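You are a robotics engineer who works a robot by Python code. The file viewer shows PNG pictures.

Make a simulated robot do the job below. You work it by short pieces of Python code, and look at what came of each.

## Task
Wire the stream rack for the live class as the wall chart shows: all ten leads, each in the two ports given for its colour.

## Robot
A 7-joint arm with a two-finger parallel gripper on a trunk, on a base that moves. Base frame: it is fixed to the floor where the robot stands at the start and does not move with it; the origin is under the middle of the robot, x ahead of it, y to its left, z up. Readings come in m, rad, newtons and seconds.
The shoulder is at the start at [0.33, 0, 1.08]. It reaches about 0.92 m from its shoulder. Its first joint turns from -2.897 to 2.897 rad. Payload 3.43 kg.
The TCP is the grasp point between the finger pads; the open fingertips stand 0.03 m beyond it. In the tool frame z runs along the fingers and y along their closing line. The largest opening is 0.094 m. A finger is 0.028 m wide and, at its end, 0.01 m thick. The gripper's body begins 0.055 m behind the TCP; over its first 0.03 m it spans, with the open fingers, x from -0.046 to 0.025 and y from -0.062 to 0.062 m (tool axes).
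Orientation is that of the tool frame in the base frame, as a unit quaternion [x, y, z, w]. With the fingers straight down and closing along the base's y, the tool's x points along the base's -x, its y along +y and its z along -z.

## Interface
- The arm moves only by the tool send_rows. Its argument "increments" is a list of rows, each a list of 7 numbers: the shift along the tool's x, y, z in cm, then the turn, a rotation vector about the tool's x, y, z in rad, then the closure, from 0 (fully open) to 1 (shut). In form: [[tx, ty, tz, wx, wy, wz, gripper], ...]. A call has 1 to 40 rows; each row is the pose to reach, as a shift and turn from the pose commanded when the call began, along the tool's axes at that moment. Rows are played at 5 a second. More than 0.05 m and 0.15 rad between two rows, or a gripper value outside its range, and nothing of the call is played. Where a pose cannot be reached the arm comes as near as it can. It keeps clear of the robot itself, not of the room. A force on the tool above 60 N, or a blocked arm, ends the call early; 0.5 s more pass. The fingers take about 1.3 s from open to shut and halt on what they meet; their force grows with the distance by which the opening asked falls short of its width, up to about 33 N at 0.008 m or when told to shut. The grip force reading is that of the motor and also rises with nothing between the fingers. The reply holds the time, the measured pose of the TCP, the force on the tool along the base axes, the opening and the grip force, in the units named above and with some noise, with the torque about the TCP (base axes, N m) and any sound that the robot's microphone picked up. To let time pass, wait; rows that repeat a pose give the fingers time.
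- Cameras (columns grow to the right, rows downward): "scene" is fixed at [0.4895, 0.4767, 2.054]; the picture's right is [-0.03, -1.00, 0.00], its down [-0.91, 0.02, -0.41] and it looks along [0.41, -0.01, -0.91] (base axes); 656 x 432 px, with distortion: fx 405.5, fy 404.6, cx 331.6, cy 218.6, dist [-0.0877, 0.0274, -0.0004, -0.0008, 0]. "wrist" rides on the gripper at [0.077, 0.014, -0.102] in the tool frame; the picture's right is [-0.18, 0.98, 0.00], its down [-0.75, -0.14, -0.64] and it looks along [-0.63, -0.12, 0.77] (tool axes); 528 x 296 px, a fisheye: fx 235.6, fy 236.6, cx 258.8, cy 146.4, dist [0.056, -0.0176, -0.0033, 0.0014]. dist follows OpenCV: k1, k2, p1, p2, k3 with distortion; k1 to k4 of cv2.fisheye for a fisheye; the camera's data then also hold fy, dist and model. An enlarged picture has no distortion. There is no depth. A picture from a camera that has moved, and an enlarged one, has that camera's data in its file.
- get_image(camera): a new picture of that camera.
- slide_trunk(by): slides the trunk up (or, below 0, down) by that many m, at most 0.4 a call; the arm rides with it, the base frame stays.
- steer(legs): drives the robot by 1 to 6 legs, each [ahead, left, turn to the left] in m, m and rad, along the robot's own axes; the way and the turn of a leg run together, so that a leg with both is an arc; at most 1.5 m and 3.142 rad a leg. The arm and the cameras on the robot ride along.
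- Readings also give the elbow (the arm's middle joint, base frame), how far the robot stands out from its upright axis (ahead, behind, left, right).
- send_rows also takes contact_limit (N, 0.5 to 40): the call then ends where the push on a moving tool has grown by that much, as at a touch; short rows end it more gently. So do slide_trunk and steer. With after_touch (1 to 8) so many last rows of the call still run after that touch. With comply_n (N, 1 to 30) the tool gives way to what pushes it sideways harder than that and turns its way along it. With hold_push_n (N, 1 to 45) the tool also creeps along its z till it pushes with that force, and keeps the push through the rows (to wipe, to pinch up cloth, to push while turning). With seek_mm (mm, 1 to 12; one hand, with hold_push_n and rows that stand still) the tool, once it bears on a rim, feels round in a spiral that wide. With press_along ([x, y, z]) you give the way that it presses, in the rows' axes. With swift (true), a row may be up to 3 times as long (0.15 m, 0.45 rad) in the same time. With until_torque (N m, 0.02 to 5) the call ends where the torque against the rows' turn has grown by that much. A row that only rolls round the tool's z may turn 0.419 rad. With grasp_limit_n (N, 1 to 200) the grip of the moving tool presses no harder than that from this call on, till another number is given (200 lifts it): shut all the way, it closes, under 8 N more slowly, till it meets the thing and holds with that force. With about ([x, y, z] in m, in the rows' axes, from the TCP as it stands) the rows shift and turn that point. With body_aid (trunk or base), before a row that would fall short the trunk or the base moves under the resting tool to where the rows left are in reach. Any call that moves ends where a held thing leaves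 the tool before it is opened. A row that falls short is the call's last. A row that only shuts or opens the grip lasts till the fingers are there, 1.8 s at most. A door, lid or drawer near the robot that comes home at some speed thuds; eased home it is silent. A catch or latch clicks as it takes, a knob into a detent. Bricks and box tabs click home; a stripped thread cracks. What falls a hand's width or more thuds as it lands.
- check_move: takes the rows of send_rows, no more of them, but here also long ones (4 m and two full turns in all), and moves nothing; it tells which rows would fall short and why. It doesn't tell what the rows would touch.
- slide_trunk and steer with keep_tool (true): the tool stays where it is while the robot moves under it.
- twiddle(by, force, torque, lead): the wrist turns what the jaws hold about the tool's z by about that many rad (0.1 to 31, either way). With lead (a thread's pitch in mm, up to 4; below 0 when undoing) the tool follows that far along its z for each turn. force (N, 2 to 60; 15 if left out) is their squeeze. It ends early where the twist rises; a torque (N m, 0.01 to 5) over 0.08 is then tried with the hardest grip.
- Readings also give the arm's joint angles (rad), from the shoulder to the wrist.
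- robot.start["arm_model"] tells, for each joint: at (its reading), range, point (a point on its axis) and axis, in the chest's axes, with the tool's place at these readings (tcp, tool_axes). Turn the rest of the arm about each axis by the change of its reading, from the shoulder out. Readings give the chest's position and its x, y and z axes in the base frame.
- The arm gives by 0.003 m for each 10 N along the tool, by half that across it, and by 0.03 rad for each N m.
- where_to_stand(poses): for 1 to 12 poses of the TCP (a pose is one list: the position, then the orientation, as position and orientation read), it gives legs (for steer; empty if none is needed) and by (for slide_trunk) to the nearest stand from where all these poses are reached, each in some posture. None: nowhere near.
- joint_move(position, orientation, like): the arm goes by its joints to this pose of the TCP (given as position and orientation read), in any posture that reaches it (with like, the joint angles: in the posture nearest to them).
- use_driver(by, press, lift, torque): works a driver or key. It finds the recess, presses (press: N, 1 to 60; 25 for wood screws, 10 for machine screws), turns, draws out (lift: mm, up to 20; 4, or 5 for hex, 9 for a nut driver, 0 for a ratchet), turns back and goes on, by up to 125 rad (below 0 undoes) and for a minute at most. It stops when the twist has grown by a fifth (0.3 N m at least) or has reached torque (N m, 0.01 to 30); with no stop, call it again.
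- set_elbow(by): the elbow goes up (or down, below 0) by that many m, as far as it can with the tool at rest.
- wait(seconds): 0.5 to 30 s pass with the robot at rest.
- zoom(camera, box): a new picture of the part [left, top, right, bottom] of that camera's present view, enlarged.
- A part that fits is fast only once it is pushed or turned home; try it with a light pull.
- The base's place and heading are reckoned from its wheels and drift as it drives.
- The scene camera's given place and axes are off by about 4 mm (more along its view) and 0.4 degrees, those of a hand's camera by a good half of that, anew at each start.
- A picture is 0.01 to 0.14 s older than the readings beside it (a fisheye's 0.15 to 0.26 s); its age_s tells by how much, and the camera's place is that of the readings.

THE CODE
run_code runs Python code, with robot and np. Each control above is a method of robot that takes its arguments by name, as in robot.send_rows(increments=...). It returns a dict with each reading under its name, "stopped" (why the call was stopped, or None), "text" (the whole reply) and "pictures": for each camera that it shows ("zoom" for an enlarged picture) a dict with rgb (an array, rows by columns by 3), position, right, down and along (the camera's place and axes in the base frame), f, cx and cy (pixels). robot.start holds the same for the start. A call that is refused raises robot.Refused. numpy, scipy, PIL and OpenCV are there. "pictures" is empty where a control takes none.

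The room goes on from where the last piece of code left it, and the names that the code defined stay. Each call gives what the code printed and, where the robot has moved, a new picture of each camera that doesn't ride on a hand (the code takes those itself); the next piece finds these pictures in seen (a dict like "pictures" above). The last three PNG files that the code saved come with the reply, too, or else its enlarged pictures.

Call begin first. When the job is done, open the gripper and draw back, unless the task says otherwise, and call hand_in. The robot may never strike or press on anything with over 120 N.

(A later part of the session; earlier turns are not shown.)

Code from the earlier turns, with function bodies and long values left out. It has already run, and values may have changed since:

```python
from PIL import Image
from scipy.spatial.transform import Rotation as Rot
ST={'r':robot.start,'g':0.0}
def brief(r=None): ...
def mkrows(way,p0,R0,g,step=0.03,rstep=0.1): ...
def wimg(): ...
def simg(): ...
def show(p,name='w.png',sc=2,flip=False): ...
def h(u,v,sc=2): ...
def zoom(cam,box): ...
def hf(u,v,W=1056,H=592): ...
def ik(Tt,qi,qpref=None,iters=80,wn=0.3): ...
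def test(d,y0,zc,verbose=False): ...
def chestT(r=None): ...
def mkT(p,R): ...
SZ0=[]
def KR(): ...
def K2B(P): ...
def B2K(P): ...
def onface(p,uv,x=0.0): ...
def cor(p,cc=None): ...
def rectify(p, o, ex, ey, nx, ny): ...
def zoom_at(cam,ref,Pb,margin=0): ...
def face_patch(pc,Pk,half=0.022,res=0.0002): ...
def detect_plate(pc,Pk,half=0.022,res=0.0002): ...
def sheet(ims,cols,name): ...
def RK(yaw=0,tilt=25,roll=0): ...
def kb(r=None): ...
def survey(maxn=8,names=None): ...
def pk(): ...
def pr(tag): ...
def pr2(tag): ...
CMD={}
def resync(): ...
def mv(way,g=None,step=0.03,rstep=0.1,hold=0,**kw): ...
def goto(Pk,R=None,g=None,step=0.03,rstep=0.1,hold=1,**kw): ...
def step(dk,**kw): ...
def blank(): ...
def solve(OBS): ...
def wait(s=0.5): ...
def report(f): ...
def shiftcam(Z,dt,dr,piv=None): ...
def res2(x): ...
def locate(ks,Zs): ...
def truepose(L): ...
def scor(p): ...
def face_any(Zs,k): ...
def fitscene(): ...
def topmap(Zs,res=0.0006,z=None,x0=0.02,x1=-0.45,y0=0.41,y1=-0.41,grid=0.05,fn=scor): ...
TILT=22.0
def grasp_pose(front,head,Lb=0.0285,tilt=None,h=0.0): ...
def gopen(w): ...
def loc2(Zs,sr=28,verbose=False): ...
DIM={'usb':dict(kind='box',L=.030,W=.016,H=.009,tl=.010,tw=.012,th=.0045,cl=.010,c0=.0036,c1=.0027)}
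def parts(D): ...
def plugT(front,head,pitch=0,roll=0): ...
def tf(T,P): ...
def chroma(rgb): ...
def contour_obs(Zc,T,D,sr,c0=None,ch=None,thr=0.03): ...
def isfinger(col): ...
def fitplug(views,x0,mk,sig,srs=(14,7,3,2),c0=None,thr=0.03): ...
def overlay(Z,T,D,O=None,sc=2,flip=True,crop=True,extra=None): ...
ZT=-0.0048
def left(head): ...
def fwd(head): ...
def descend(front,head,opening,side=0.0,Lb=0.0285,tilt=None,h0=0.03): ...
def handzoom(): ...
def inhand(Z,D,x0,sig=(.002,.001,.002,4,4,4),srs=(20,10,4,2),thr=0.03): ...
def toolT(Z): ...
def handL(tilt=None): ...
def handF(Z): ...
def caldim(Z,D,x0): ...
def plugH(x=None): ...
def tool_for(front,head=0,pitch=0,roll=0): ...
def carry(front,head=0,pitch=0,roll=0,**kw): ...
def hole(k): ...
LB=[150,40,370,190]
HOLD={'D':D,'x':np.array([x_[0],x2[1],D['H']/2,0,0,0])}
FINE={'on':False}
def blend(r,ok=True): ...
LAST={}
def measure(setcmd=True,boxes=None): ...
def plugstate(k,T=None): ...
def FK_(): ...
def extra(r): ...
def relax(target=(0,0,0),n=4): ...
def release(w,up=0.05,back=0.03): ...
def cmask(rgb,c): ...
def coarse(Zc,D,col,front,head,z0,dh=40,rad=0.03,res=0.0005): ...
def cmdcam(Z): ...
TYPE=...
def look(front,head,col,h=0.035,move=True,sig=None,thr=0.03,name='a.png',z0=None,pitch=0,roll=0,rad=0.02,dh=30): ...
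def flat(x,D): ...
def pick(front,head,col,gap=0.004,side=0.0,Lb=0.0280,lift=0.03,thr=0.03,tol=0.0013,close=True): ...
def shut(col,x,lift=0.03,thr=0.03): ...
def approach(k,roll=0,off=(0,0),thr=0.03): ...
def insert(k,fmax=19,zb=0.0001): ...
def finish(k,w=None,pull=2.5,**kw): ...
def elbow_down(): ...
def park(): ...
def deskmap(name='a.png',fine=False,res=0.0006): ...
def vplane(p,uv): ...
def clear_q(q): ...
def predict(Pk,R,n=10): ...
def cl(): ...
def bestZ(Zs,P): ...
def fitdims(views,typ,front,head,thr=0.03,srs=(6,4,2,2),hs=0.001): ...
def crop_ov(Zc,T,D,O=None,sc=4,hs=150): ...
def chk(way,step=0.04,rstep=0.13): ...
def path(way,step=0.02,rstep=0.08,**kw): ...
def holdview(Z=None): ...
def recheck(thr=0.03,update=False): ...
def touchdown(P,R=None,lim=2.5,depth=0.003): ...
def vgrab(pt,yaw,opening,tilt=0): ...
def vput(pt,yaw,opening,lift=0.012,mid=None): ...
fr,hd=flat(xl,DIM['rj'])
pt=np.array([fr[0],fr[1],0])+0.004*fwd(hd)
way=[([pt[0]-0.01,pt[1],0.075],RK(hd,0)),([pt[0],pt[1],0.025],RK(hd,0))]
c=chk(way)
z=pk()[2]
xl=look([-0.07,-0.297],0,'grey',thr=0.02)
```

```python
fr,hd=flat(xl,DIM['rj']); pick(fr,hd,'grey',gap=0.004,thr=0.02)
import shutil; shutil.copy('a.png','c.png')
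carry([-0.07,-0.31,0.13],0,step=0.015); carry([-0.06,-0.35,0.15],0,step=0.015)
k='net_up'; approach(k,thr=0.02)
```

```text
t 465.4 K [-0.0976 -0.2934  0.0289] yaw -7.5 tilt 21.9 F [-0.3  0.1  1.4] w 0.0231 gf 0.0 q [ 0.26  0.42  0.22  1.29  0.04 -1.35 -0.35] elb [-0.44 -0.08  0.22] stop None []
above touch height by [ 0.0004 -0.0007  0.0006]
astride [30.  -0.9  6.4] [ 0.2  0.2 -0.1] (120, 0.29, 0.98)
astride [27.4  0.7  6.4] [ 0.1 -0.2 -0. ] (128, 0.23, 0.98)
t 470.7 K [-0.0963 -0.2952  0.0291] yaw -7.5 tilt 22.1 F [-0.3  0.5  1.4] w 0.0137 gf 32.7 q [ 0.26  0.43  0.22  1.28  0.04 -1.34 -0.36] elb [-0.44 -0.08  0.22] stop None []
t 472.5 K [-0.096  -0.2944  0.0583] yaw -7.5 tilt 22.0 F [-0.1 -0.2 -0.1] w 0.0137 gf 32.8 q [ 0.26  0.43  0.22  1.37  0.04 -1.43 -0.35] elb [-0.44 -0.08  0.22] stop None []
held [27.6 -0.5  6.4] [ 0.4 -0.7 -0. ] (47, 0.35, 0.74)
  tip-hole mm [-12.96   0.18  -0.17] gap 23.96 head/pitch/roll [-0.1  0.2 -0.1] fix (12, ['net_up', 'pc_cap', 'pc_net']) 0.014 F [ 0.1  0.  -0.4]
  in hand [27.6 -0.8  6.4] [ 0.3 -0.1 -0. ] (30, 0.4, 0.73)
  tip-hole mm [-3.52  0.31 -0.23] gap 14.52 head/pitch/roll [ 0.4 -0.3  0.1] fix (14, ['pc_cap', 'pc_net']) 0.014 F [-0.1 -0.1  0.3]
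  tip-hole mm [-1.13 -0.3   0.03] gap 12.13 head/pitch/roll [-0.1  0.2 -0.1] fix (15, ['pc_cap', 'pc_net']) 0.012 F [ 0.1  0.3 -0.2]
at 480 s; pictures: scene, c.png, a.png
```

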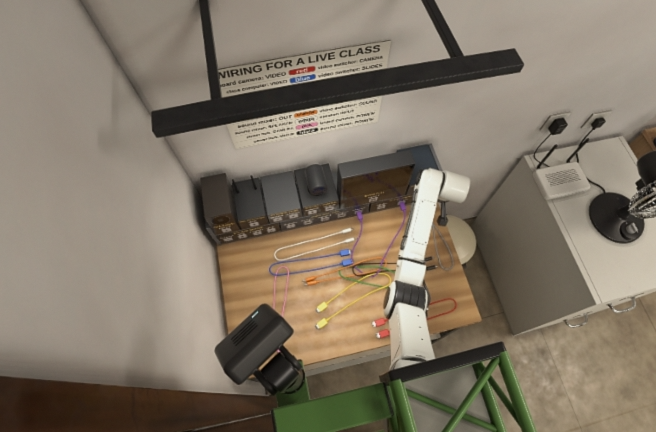

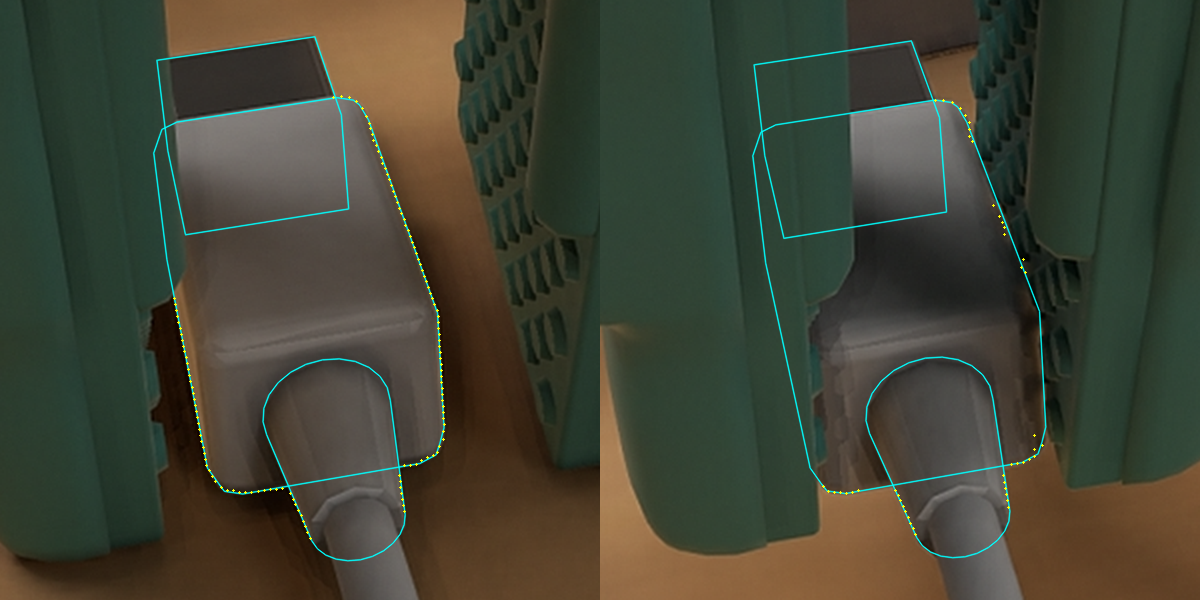

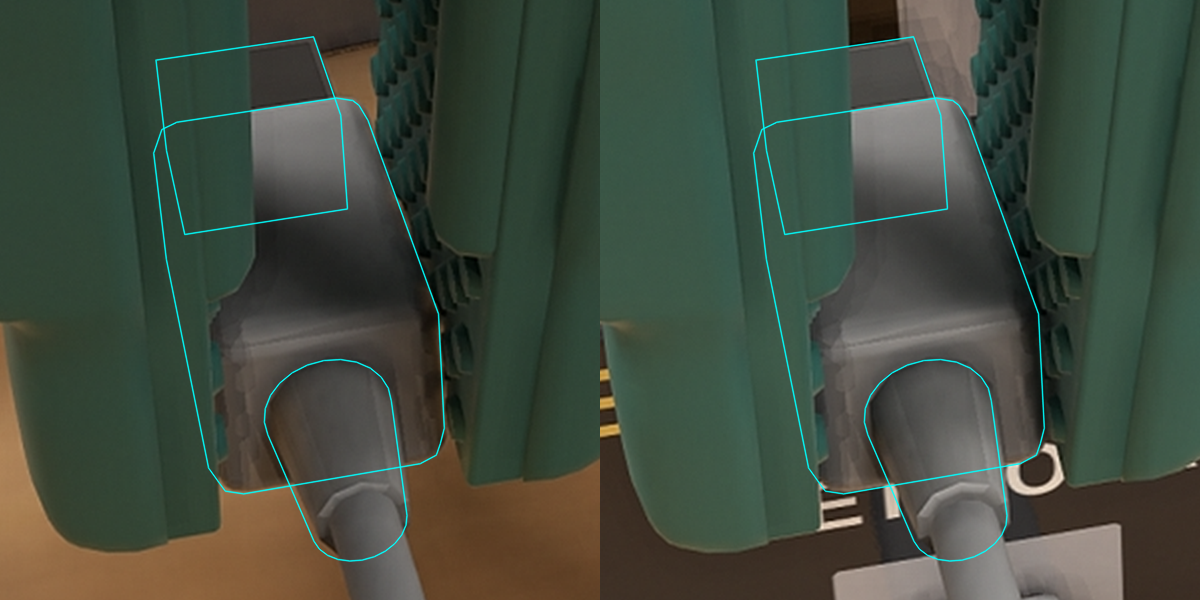

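```python
def seat(k,**kw):
    res=insert(k); print(res)
    if res and any('snap' in h_ or 'click' in h_ for h_ in res[0]) and res[1]>-0.0007: finish(k,**kw); return True
    return False
if seat(k): park(); deskmap()
```

```text
tip-hole mm [4.04 0.17 0.37] gap 6.96 head/pitch/roll [-0.1  0.3 -0.1] fix (15, ['pc_cap', 'pc_net']) 0.016 F [-3.9  0.3  3.7]
  log [[-2.1, 1.5, 1.9], [-2.3, 1.2, 1.9], [-3.6, 1.7, 2.0], [-3.5, 1.3, 3.6], [-5.3, 1.7, 2.7], [-7.3, 1.1, 2.7], [-8.4, 1.4, 2.6], [-11.9, 2.7, 3.0], [-10.0, 2.8, 3.0], ([-9.7, 2.1, 3.3], ['heard: snap']), [-12.9, 2.8, 5.3], [-14.6, 3.1, 4.3], [-17.6, 3.3, 6.5]]
  tip-hole mm [10.89  0.12  0.3 ] gap 0.11 head/pitch/roll [-0.1 -0.5  0.1] fix (14, ['pc_cap', 'pc_net']) 0.01 F [-17.9   3.3   6.2]
  in hand [28.3 -0.8  6.4] [-0.1  0.6  0. ] (27, 0.17, 0.81)
(['heard: snap'], np.float64(-0.00011268662129070364))
  relaxed [ 2.1 -0.9  0.5] []
  relaxed [ 2.1 -0.9  0.5] []
  tip-hole mm [10.85  0.13  0.38] gap 0.15 head/pitch/roll [-0.1  0.4 -0.1] fix (14, ['pc_cap', 'pc_net']) 0.014 F [ 2.2 -1.2  0.7]
  relaxed [-0.4 -0.4 -0.7] []
t 500.7 K [-0.0259 -0.3206  0.1264] yaw -0.2 tilt 22.0 F [ 0.1  0.2 -0. ] w 0.025 gf 0.1 q [ 0.33  0.7   0.16  1.14  0.07 -1.48 -0.47] elb [-0.37 -0.11  0.28] stop None []
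t 503.4 K [-0.0564 -0.3209  0.1785] yaw -0.2 tilt 22.0 F [ 0.1  0.1 -0.2] w 0.025 gf 0.0 q [ 0.33  0.65  0.18  1.37  0.07 -1.68 -0.48] elb [-0.38 -0.11  0.27] stop None []
at 506 s; pictures: scene, b.png, a.png
```

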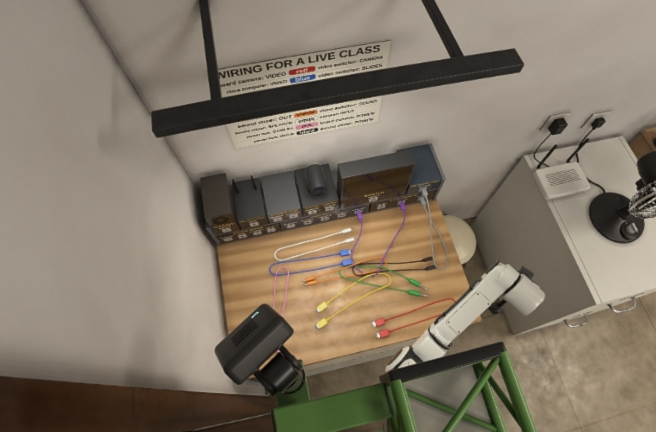

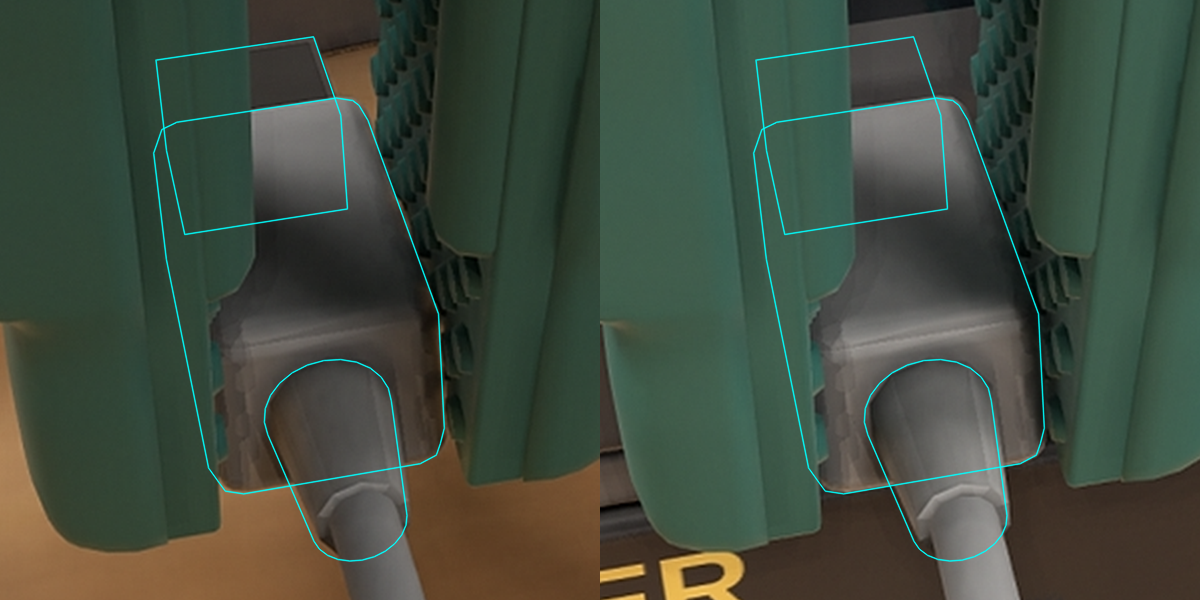

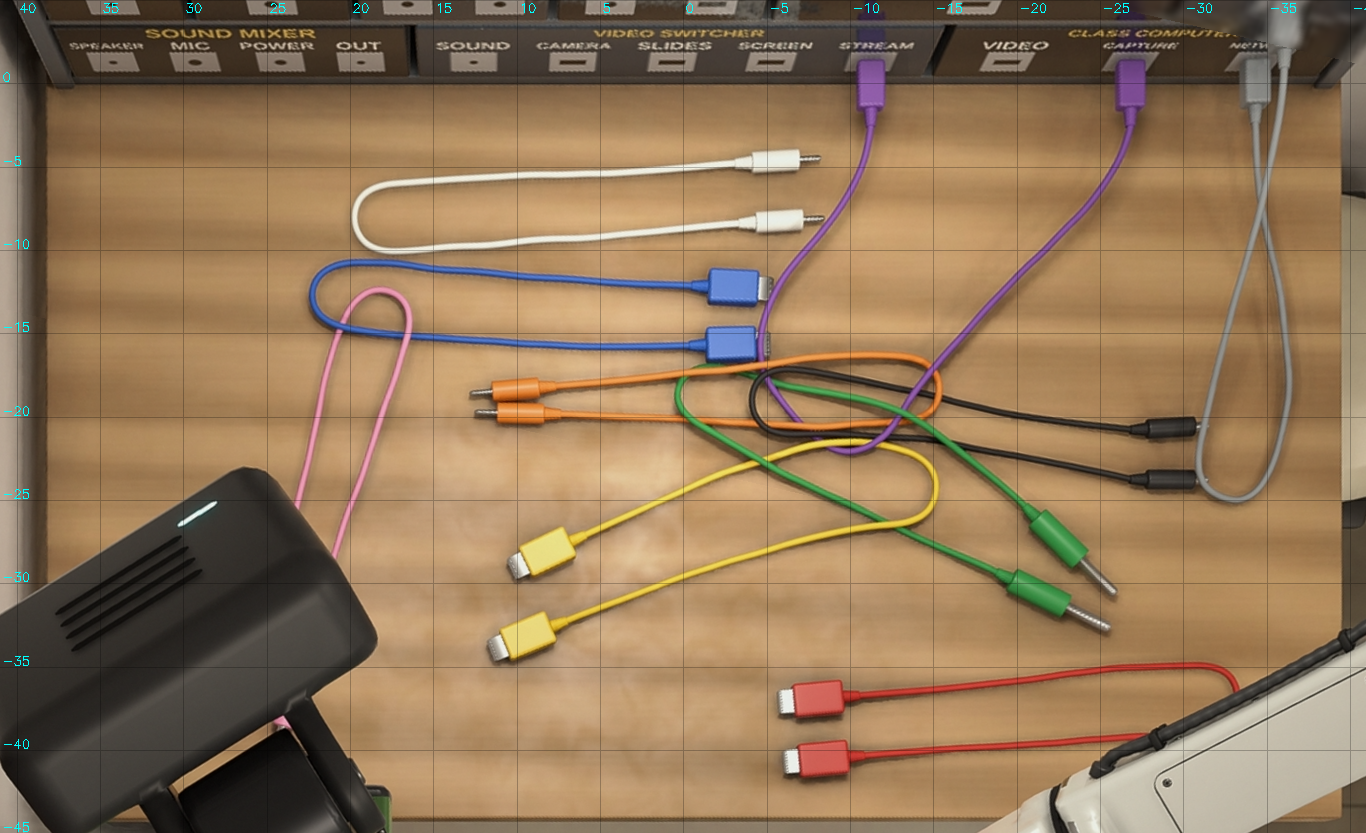

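```python
goto([-0.2,-0.15,0.14],RK(-70,TILT),step=0.04,rstep=0.13,g=gopen(0.04))
def look(front,head,col,h=0.035,move=True,sig=None,thr=0.03,name='a.png',z0=None,pitch=0,roll=0,rad=0.02,dh=30,opening=0.055):
    D=DIM[TYPE[col]]
    if move:
        P,R=grasp_pose(front,head,h=h); goto(P,R,g=gopen(opening))
    wait(0.7); w=cor(wimg()); z0=ZT+D['H']/2 if z0 is None else z0
    T=plugT([front[0],front[1],z0],head); Z=zoom_at('wrist',w,tf(T,[[a,b,0] for a in(-0.06,0.04) for b in(-0.028,0.028)]))
    Zc=cmdcam(Z); cs=coarse(Zc,D,col,front,head,z0,dh,rad)
    def mk(x,i): return plugT(x[:3],x[3],x[4],x[5]),D
    x0=np.array([cs[1],cs[2],z0,cs[3],pitch,roll])
    x1,O,q=fitplug([Zc],x0,mk,np.array([.003,.003,.00002,5,.05,.05]),(10,6),thr=thr)
    x,O,q=fitplug([Zc],x1,mk,np.array(sig or [.003,.003,.0001,5,3,6 if D['kind']=='box' else .01]),(6,3,2),thr=thr)
    print('look score %.2f'%cs[0],'front',x[:2],'z-flat %.1f mm'%((x[2]-ZT-D['H']/2)*1000),'head/pitch/roll',x[3:].round(1),q)
    Image.fromarray(overlay(Zc,*mk(x,0),O[0],crop=False)).resize((792,792),Image.LANCZOS).save(name); LAST['look']=Zc
    return x
xl=look([-0.0818,-0.0715],-87,'white',rad=0.012); kb()
x_,q,mk,O=fitdims([LAST['look'],bestZ(SZ0,[-0.082,-0.06,0])],'jack',xl[:2],xl[3]); print(x_,q)
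```

```text
look score 0.80 front [-0.082 -0.07 ] z-flat -0.0 mm head/pitch/roll [-86.5   3.2  -0. ] (146, 0.2, 0.95)
t 510.8 K [-0.083  -0.0432  0.0632] yaw -86.7 tilt 21.8 F [-0.4 -0.1  0.1] w 0.0547 gf 0.0 q [-0.24  0.47  0.04  1.22 -0.4  -1.73  1.66] elb [-0.42  0.03  0.23] stop None []
[ -0.082   -0.0698 -86.8878   0.029    0.0119   0.012    0.0039   0.0027   0.0001  -0.001 ] (191, 0.19, 0.94)
at 511 s; pictures: scene, a.png
```

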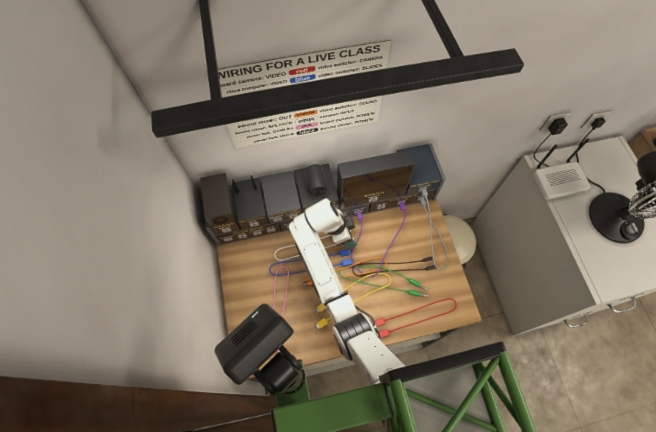

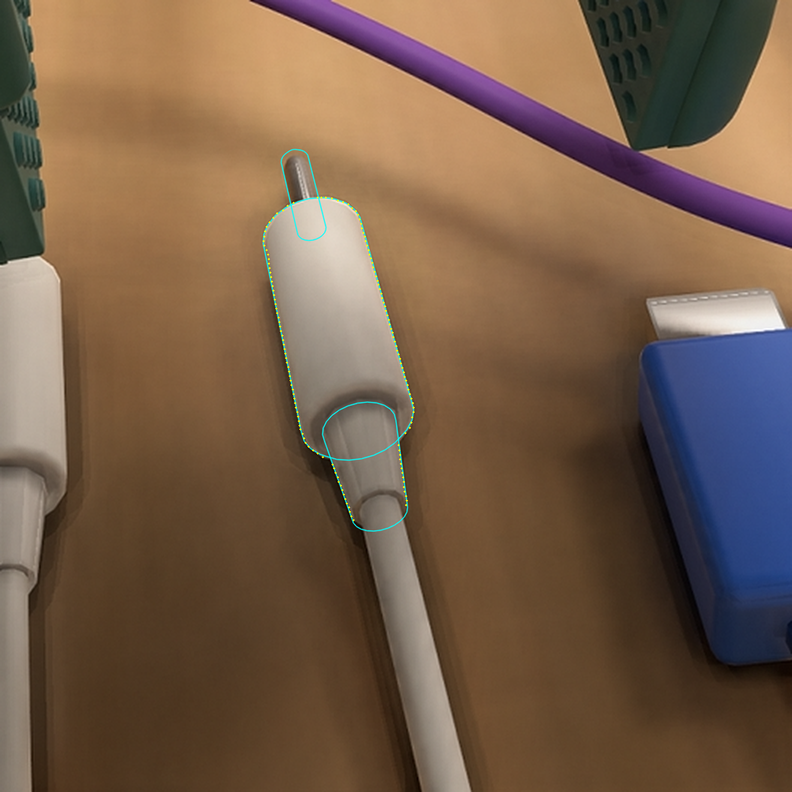

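```python
DIM['jack'].update(L=.0285,W=.012,H=.012,c0=.0039,c1=.0028,b=.0004,tl=.013)
pick([-0.082,-0.070],-86.8,'white',gap=0.004,close=False)
Z,x=LAST['pre']; D=DIM['jack']
x_,q,d,im=caldim(Z,D,[x[0],x[1],x[3]]); print(x_,q)
```

```text
t 515.4 K [-0.0824 -0.0438  0.0279] yaw -86.7 tilt 21.9 F [-0.4 -0.5  0.8] w 0.0195 gf 0.0 q [-0.24  0.47  0.04  1.11 -0.39 -1.63  1.7 ] elb [-0.42  0.03  0.23] stop None []
above touch height by [ 0.001  -0.0001 -0.0004]
astride [27.9 -1.   5.4] [ 0.1 -0.4 -0. ] (111, 0.11, 0.98)
[ 0.0273 -0.0009  0.2165  0.0285  0.0119  0.012   0.01    0.0039  0.0028  0.0006] (115, 0.08, 0.98)
at 515 s; pictures: scene, a.png
```

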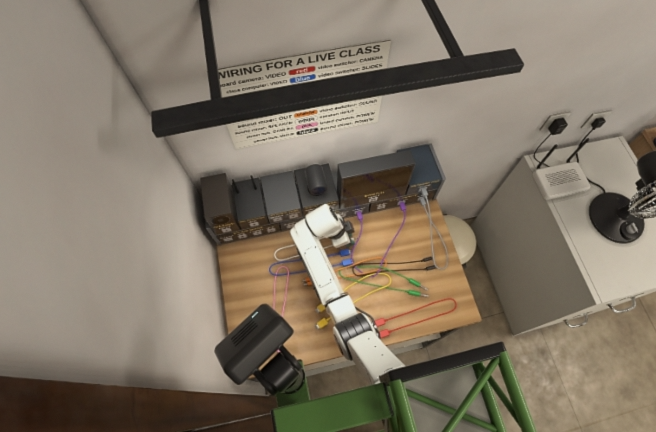

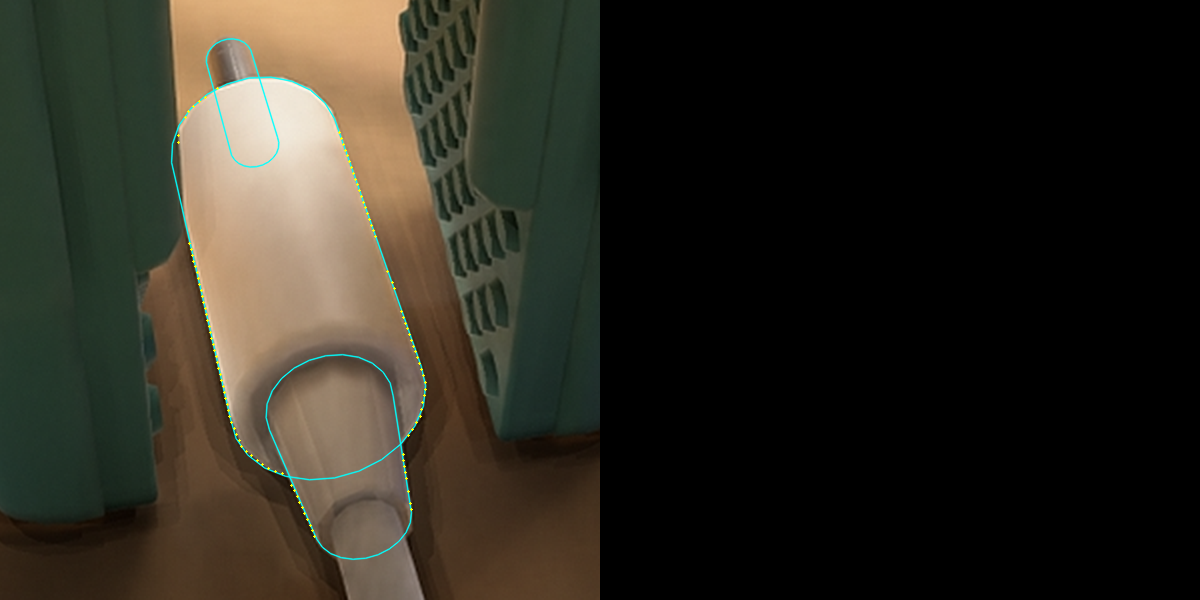

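```python
DIM['jack']=d; x[0]=x_[0]
im=shut('white',x); Image.fromarray(im).save('a.png')
way=[([-0.09,0.0,0.15],RK(-75,35)),([-0.09,0.04,0.35],RK(-45,65)),([-0.08,0.04,0.52],RK(-15,85)),([-0.10,0.08,0.63],RK(5,90))]
c=chk(way); print(c)
if 'every' in c[0]: path(way); wait(1); kb()
```

```text
t 517.4 K [-0.0822 -0.0436  0.0279] yaw -86.7 tilt 21.9 F [0.7 0.3 1. ] w 0.0103 gf 33.2 q [-0.24  0.47  0.04  1.11 -0.39 -1.63  1.7 ] elb [-0.42  0.03  0.23] stop None []
t 519.1 K [-0.0814 -0.0437  0.06  ] yaw -86.7 tilt 21.9 F [-0.1  0.5 -0.4] w 0.0103 gf 33.1 q [-0.24  0.47  0.04  1.2  -0.4  -1.72  1.66] elb [-0.42  0.02  0.23] stop None []
held [27.4 -0.8  6. ] [-0.2 -0.9  0. ] (51, 0.25, 0.94)
('every row is in reach', 17)
t 528.4 K [-0.1014  0.0809  0.6298] yaw 4.6 tilt 90.0 F [-0.3  0.1 -0.2] w 0.0103 gf 32.6 q [-0.14  0.75 -0.35  2.34 -0.3  -1.56  0.25] elb [-0.34  0.03  0.3 ] stop None []
at 528 s; pictures: scene, a.png
```

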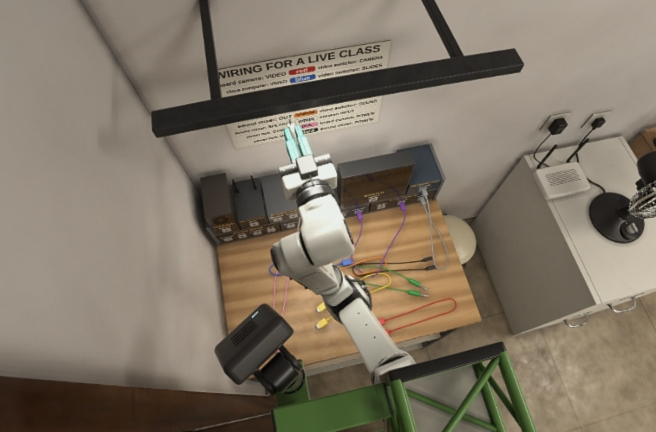

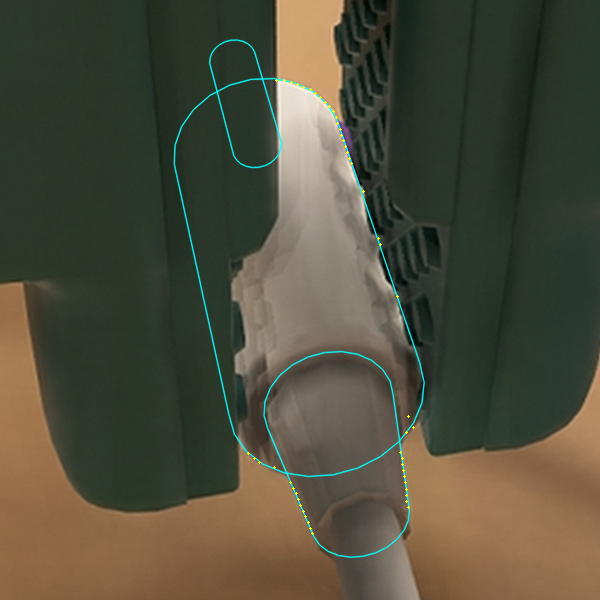

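```python
way=[([-0.11,0.25,0.61],RK(30,90)),([-0.12,0.25,0.56],RK(30,90)),([-0.18,0.26,0.49],RK(35,80)),([-0.27,0.28,0.34],RK(40,60)),([-0.21,0.295,0.19],RK(30,35))]
print(chk(way))
def predpath(way):
    q=np.array(ST['r']['joint angles']); Ci=np.linalg.inv(chestT()); pa,Ra=CMD['p'],CMD['R']
    for Pk,R in way:
        pb=K2B(Pk); rv=Rot.from_matrix(Ra.T@R).as_rotvec(); worst=np.ones(4)
        for t in np.linspace(0,1,9)[1:]:
            q,e=ik(Ci@mkT(pa+(pb-pa)*t,Ra@Rot.from_rotvec(rv*t).as_matrix()),q,iters=15); worst=np.minimum(worst,clear_q(q))
        print('  ',np.round(Pk,3),q.round(2),round(e,4),worst); pa,Ra=pb,R
predpath(way+[tool_for([-0.09,0.337,0.06],0,0,25),tool_for(hole('mx_spk')+[-0.02,0,0],0,0,25),tool_for(hole('mx_spk'),0,0,25),tool_for(hole('spk_in'),0,0,25)])
```

```text
('every row is in reach', 20)
   [-0.11  0.25  0.61] [-0.28  0.73 -0.42  2.24 -0.08 -1.37  0.29] 0.0 [0.146 0.122 0.25  0.22 ]
   [-0.12  0.25  0.56] [-0.28  0.58 -0.45  2.28 -0.13 -1.27  0.28] 0.0 [0.146 0.122 0.252 0.182]
   [-0.18  0.26  0.49] [-0.3   0.42 -0.51  2.43 -0.11 -1.43  0.24] 0.0 [0.147 0.116 0.262 0.149]
   [-0.27  0.28  0.34] [-0.37  0.11 -0.61  2.47 -0.21 -1.54  0.2 ] 0.0 [0.135 0.094 0.272 0.109]
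   [-0.21   0.295  0.19 ] [-0.36  0.21 -0.57  2.   -0.13 -1.61  0.38] 0.0 [0.067 0.055 0.283 0.109]
   [-0.116  0.326  0.085] [-0.39  0.37 -0.42  1.49  0.15 -1.25  0.9 ] 0.0 [0.055 0.033 0.264 0.12 ]
   [-0.046  0.326  0.054] [-0.38  0.55 -0.41  1.12  0.25 -1.06  0.82] 0.0 [0.052 0.033 0.244 0.144]
   [-0.026  0.326  0.054] [-0.38  0.61 -0.41  1.02  0.29 -1.02  0.79] 0.0 [0.051 0.033 0.237 0.177]
   [-0.026  0.314  0.126] [-0.34  0.6  -0.39  1.26  0.27 -1.24  0.8 ] 0.0 [0.053 0.035 0.239 0.187]
at 532 s; pictures: scene
```

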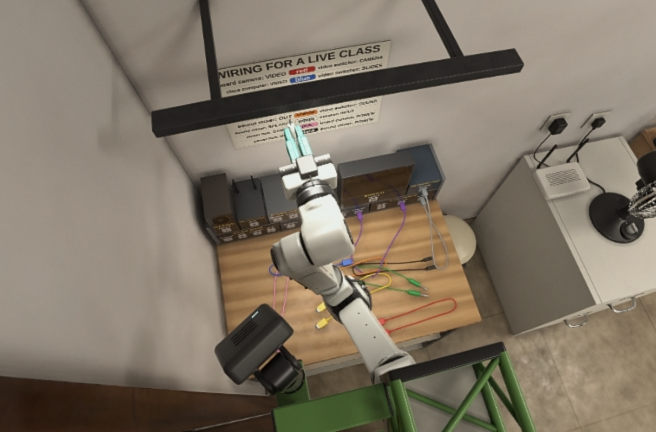

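```python
path(way[:1]); wait(2.0); path(way[1:4],step=0.012); wait(0.5); kb(); cl()
show(zoom('scene',[200,200,330,320]),'a.png',1.5)
```

```text
t 545.4 K [-0.2697  0.2806  0.3406] yaw 39.9 tilt 60.0 F [-0.1 -0.1 -0.5] w 0.0103 gf 32.8 q [-0.38  0.1  -0.6   2.47 -0.21 -1.54  0.19] elb [-0.56  0.03  0.18] stop None []
clear wrist/body/elbow/elbow-z [0.135 0.094 0.294 0.108]
at 545 s; pictures: scene, a.png
```

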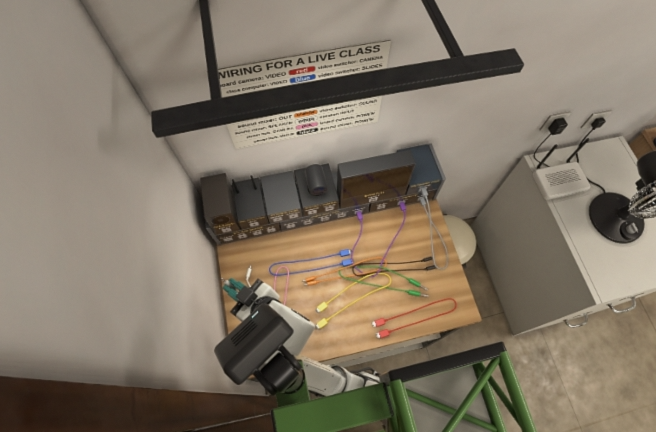

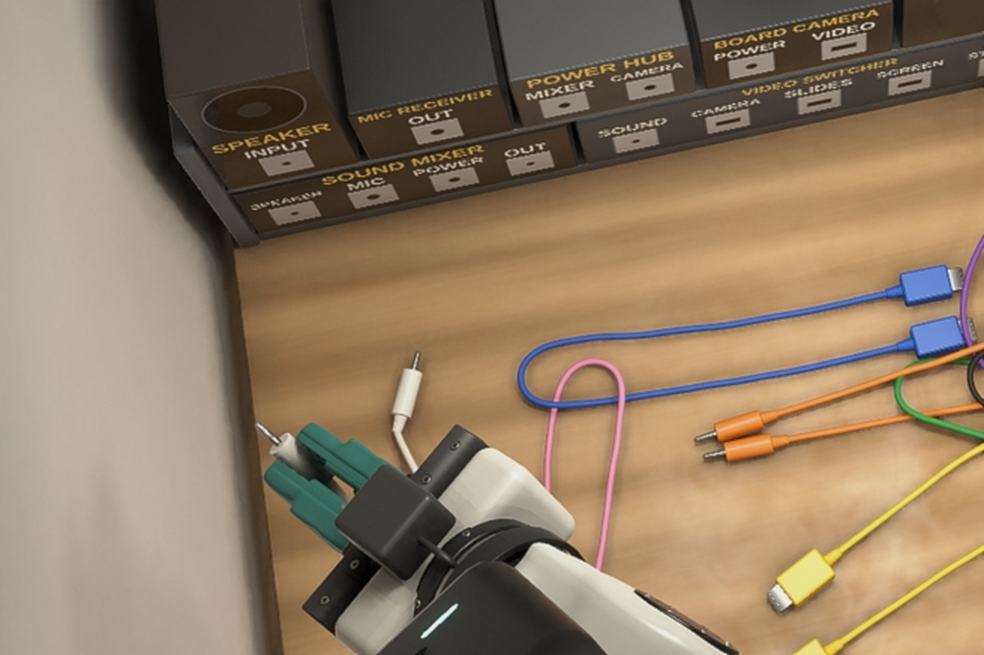

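```python
path(way[4:]+[tool_for([-0.09,0.337,0.06],0,0,22)],step=0.012); wait(0.5); kb(); cl()
k='mx_spk'; approach(k,roll=22); cl(); show(LAST['Z'],'b.png',1.5,True)
```

```text
t 555.7 K [-0.1159  0.328   0.085 ] yaw -0.0 tilt 30.6 F [ 0.1 -0.6  0.3] w 0.0103 gf 32.8 q [-0.42  0.39 -0.4   1.47  0.11 -1.29  0.91] elb [-0.47  0.06  0.22] stop None []
clear wrist/body/elbow/elbow-z [0.043 0.028 0.256 0.143]
  tip-hole mm [-14.35  -0.26   0.87] gap 27.35 head/pitch/roll [-0.   0.  21.9] fix (5, ['mx_mic', 'mx_pow']) 0.026 F [-0.2  0.3  0. ]
  in hand [27.6 -0.7  6. ] [ 0.1  0.5 -0. ] (45, 0.16, 0.84)
  tip-hole mm [-2.74 -0.19 -0.39] gap 15.74 head/pitch/roll [-0.   0.  21.8] fix (7, ['mx_mic', 'mx_out', 'mx_pow']) 0.05 F [-0.2  0.2 -0.6]
  tip-hole mm [-1.89 -0.24  0.84] gap 14.88 head/pitch/roll [ 0.2 -2.5 22.5] fix (8, ['mx_mic', 'mx_out', 'mx_pow']) 0.053 F [0.2 0.3 0.1]
  tip-hole mm [-0.89  0.71 -0.43] gap 13.87 head/pitch/roll [-0.1  2.5 21.8] fix (8, ['mx_mic', 'mx_out', 'mx_pow']) 0.029 F [ 0.1 -0.2 -0.1]
  tip-hole mm [-1.98 -0.05 -0.15] gap 14.96 head/pitch/roll [ 0.1 -2.8 21.9] fix (8, ['mx_mic', 'mx_out', 'mx_pow']) 0.051 F [-0.1 -0.2  0.1]
clear wrist/body/elbow/elbow-z [0.042 0.029 0.238 0.183]
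at 564 s; pictures: scene, a.png, b.png
```

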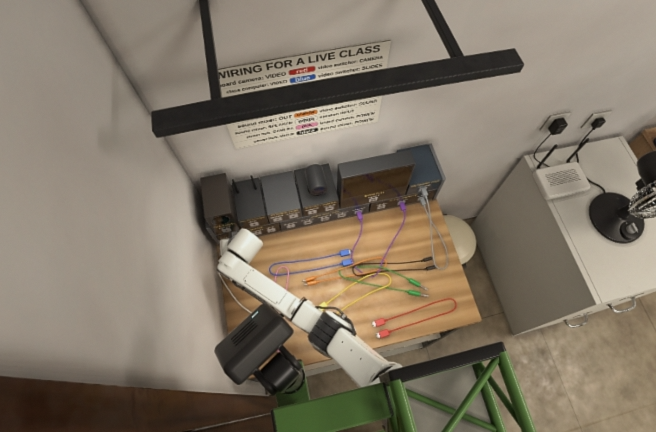

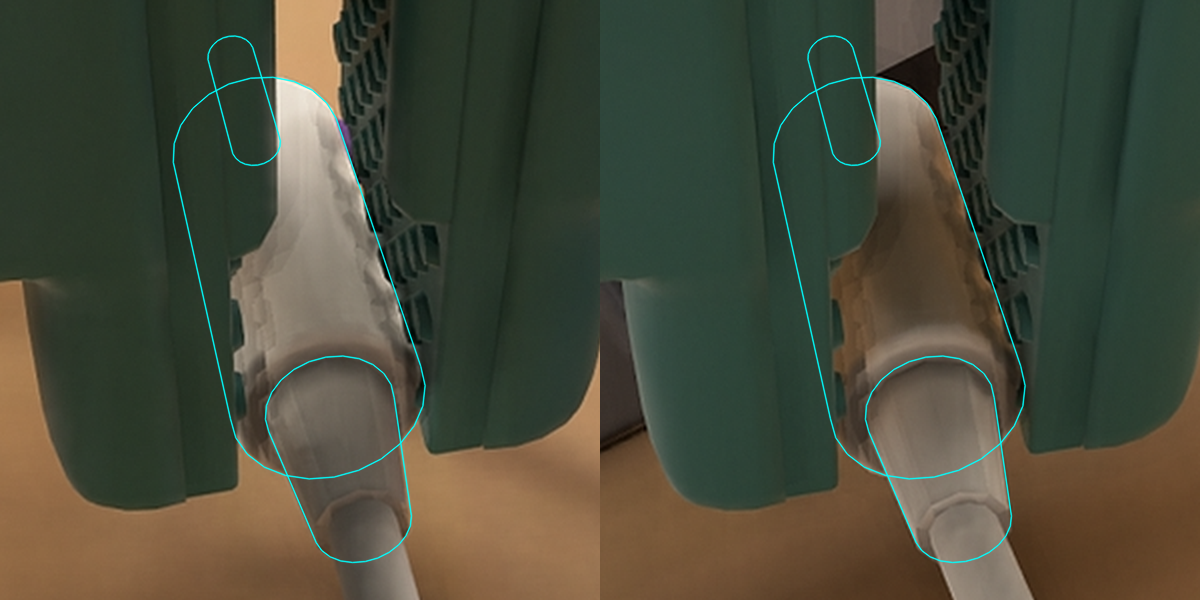

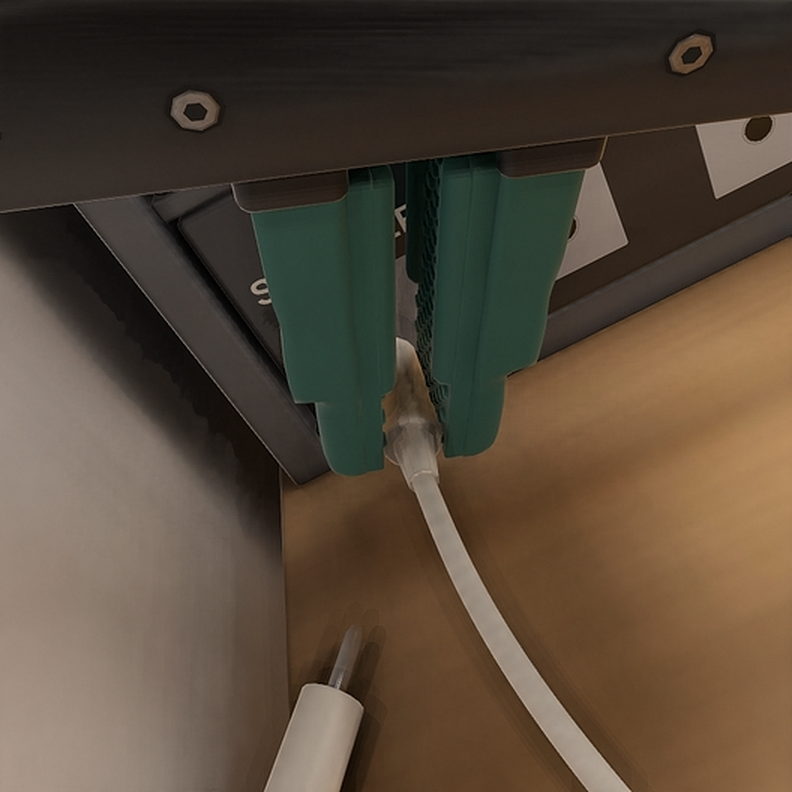

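```python
import scipy.optimize as so
def rls(res,x0,nprior,x_scale,loss,f_scale):
    def rho(z):
        if loss=='cauchy': t=1+z; r=np.array([np.log(t),1/t,-1/t**2])
        else: t=1+z; r=np.array([2*(t**.5-1),t**-.5,-.5*t**-1.5])
        r[:,-nprior:]=np.array([z[-nprior:],np.ones(nprior),np.zeros(nprior)]); return r
    return so.least_squares(res,x0,x_scale=x_scale,loss=rho,f_scale=f_scale)
def least_squares(res,x0,x_scale=1.0,loss='linear',f_scale=1.0,**kw):
    if loss=='linear': return so.least_squares(res,x0,x_scale=x_scale,**kw)
    return rls(res,x0,len(x0),x_scale,loss,f_scale)
wait(0.5); kb(); resync()
FINE['on']=True
for i in range(3):
    measure(boxes=[LB,[70,60,210,200]]); t=plugstate(k)
    if i>0 and np.abs(t[1:]).max()<0.00035: break
    carry(hole(k)+[-HOLD['D']['tl']-0.002,0,0],0,0,22)
cl(); show(wimg(),'a.png',flip=True)
```

```text
t 565.0 K [-0.0395  0.3282  0.0536] yaw -0.1 tilt 30.5 F [-0.1 -0.5 -0. ] w 0.0103 gf 33.4 q [-0.39  0.58 -0.44  1.08  0.22 -1.08  0.84] elb [-0.4   0.08  0.25] stop None []
  tip-hole mm [-2.12 -0.04 -0.36] gap 15.12 head/pitch/roll [-0.1  0.1 21.8] fix (7, ['mx_mic', 'mx_out', 'mx_pow']) 0.06 F [ 0.1 -0.3 -0.1]
  tip-hole mm [-1.89 -0.02 -0.01] gap 14.89 head/pitch/roll [ 0.  -0.3 22.4] fix (6, ['mx_mic', 'mx_out', 'mx_pow']) 0.042 F [ 0.1  0.1 -0.2]
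clear wrist/body/elbow/elbow-z [0.043 0.029 0.238 0.183]
at 566 s; pictures: scene, a.png
```

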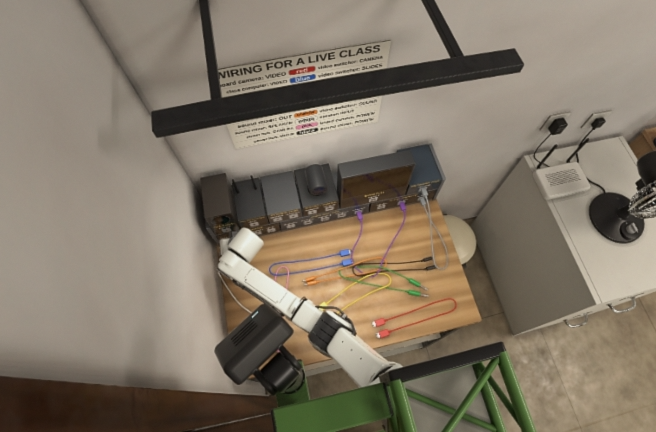

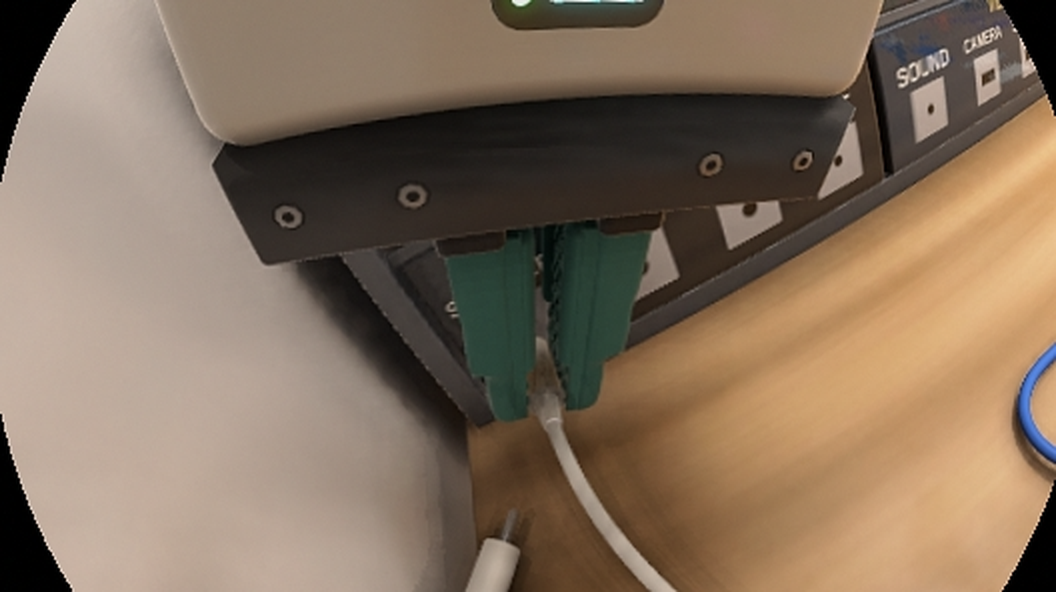

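```python
def release(w,up=0.05,back=0.03):
    step([0,0,0],g=gopen(w),hold=3); wait(0.6); kb()
    u=KR().T@CMD['R']@handL()[:3,2]; sb=np.array([0,u[1],u[2]])
    step(np.array([-0.004,0,0])+sb*0.022,step=0.008,hold=0); step(np.array([-back+0.004,0,0])+sb*(up-0.022),step=0.015); wait(0.6); kb()
ok=seat(k); cl()
show(wimg(),'a.png',flip=True)
```

```text
tip-hole mm [ 8.49  0.16 -0.64] gap 4.51 head/pitch/roll [ 0.3 -0.2 22.3] fix (8, ['mx_mic', 'mx_out', 'mx_pow']) 0.018 F [-6.1  0.   2.5]
  log [[-0.3, 0.0, -0.3], [-0.9, -0.1, 0.4], [-1.3, 0.2, 1.0], [-2.5, 0.1, 1.7], [-4.4, 0.5, 2.2], [-2.9, 0.6, 2.1], [-4.5, 0.1, 2.0], [-6.4, -0.4, 2.6], [-9.0, -1.4, 3.4], [-10.6, -1.3, 2.4], [-13.2, -1.7, 4.2], [-11.9, -0.8, 2.7], ([-12.5, -1.2, 4.6], ['heard: snap']), [-12.3, -1.2, 3.8], [-15.2, -1.3, 4.2], [-19.0, -1.2, 5.3]]
  tip-hole mm [13.42  0.49 -1.01] gap -0.42 head/pitch/roll [ 0.7 -1.1 22.2] fix (10, ['mx_mic', 'mx_out', 'mx_pow']) 0.016 F [-18.8  -1.2   5. ]
  in hand [27.7 -1.2  6. ] [-0.9  2.3 -0. ] (40, 0.25, 0.7)
(['heard: snap'], np.float64(0.00041555259489432436))
  relaxed [-0.5 -0.2 -1.2] []
  relaxed [ 3.9  0.8 -2.6] []
  tip-hole mm [13.47  0.12 -0.49] gap -0.47 head/pitch/roll [ 0.2 -0.1 22.3] fix (10, ['mx_mic', 'mx_out', 'mx_pow']) 0.022 F [ 3.6  1.1 -3.1]
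  relaxed [-0.4  0.1  1.5] []
t 596.8 K [-0.024   0.3282  0.0537] yaw 0.1 tilt 30.8 F [-0.1 -0.2  0. ] w 0.0213 gf 0.0 q [-0.39  0.63 -0.43  0.99  0.26 -1.04  0.81] elb [-0.4   0.09  0.27] stop None []
t 599.3 K [-0.0545  0.3079  0.0997] yaw 0.0 tilt 30.8 F [-0.1  0.1  0.2] w 0.0213 gf 0.1 q [-0.35  0.51 -0.41  1.33  0.21 -1.26  0.82] elb [-0.42  0.07  0.23] stop None []
clear wrist/body/elbow/elbow-z [0.061 0.048 0.253 0.166]
at 599 s; pictures: scene, b.png, a.png
```

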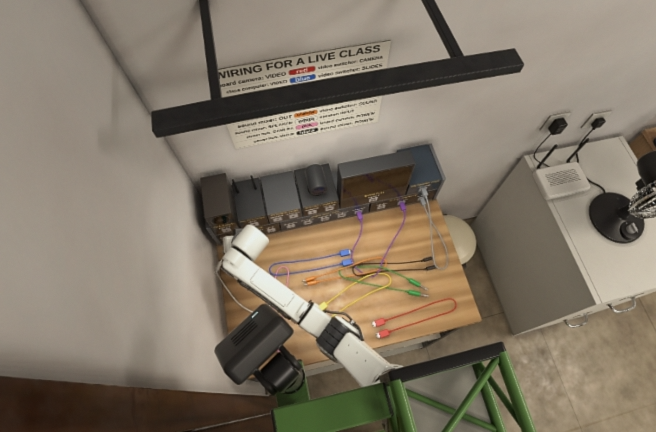

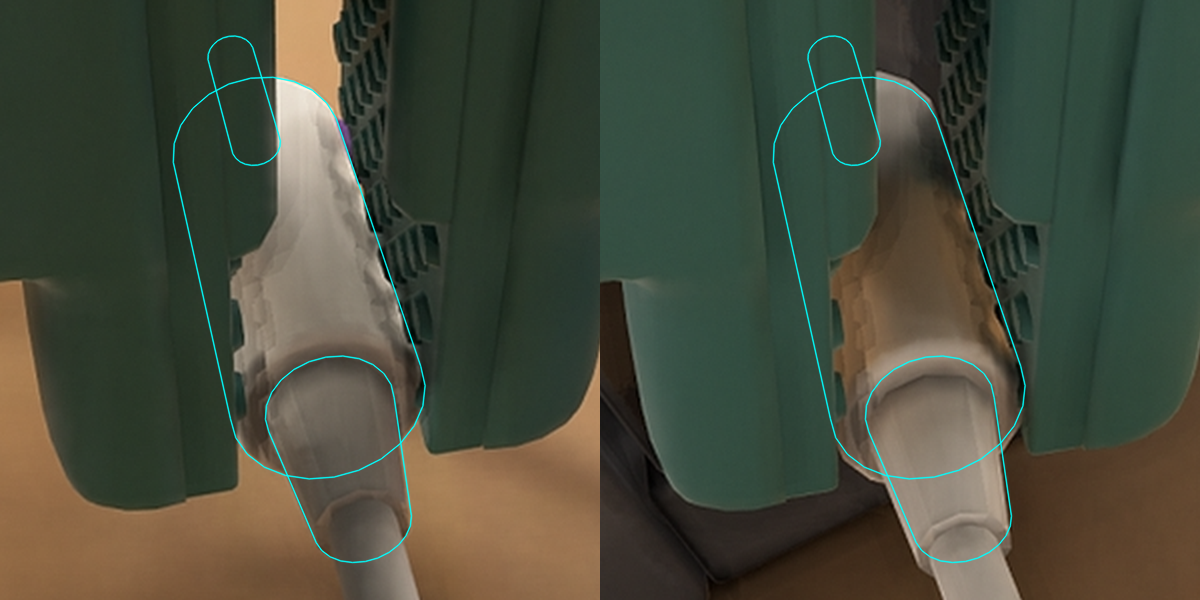

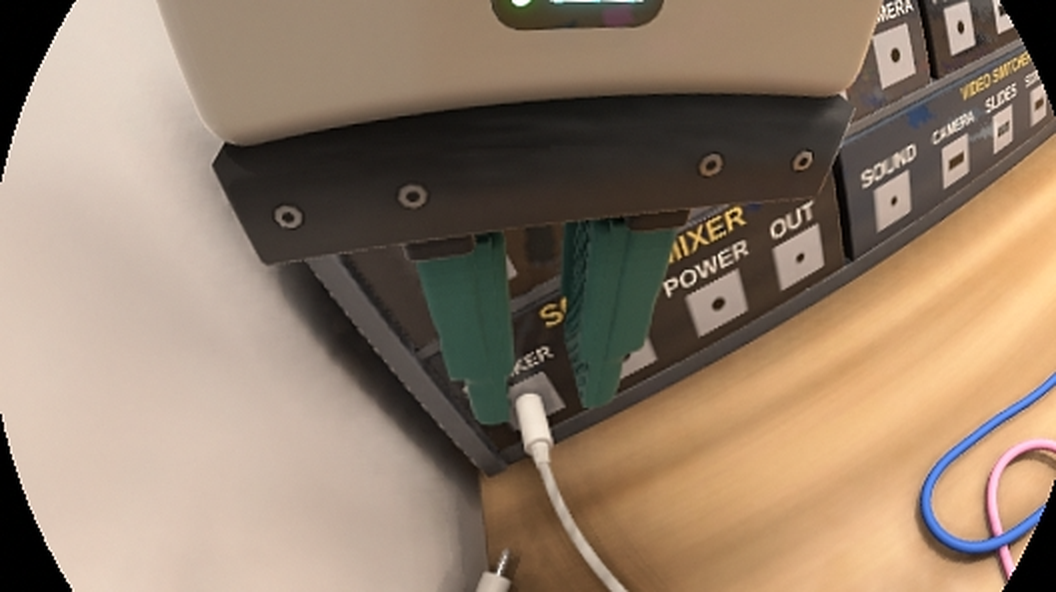

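```python
way=[([-0.15,0.24,0.13],RK(20,20)),([-0.30,0.23,0.12],RK(25,18))]
print(chk(way)); predpath(way); path(way,step=0.03); step([0,0,0],g=0.0,hold=4); wait(0.6); kb()
def wristmap(name='a.png',res=0.0005,boxes=([130,0,290,160],[240,0,400,160]),**kw):
    w=wimg(); Zs=[zoom('wrist',b) for b in boxes]; LAST['wm']=[cmdcam(Z) for Z in [w]+Zs]
    Image.fromarray(topmap([w]+Zs,res=res,fn=cmdcam,**kw)).save(name); return w
w=wristmap(y1=0.0,x0=0.0); show(w,'b.png',flip=True)
```

```text
('every row is in reach', 9)
   [-0.15  0.24  0.13] [-0.25  0.33 -0.53  1.75  0.02 -1.71  0.43] 0.0 [0.066 0.056 0.259 0.132]
   [-0.3   0.23  0.12] [-0.3  -0.   -0.61  2.11 -0.14 -1.82  0.4 ] 0.0 [0.085 0.1   0.286 0.101]
t 605.7 K [-0.3     0.2304  0.1194] yaw 25.2 tilt 17.9 F [ 0.1 -0.4 -0.2] w 0.0937 gf 0.0 q [-0.32  0.   -0.59  2.1  -0.14 -1.82  0.4 ] elb [-0.59  0.01  0.18] stop None []
at 606 s; pictures: scene, a.png, b.png
```

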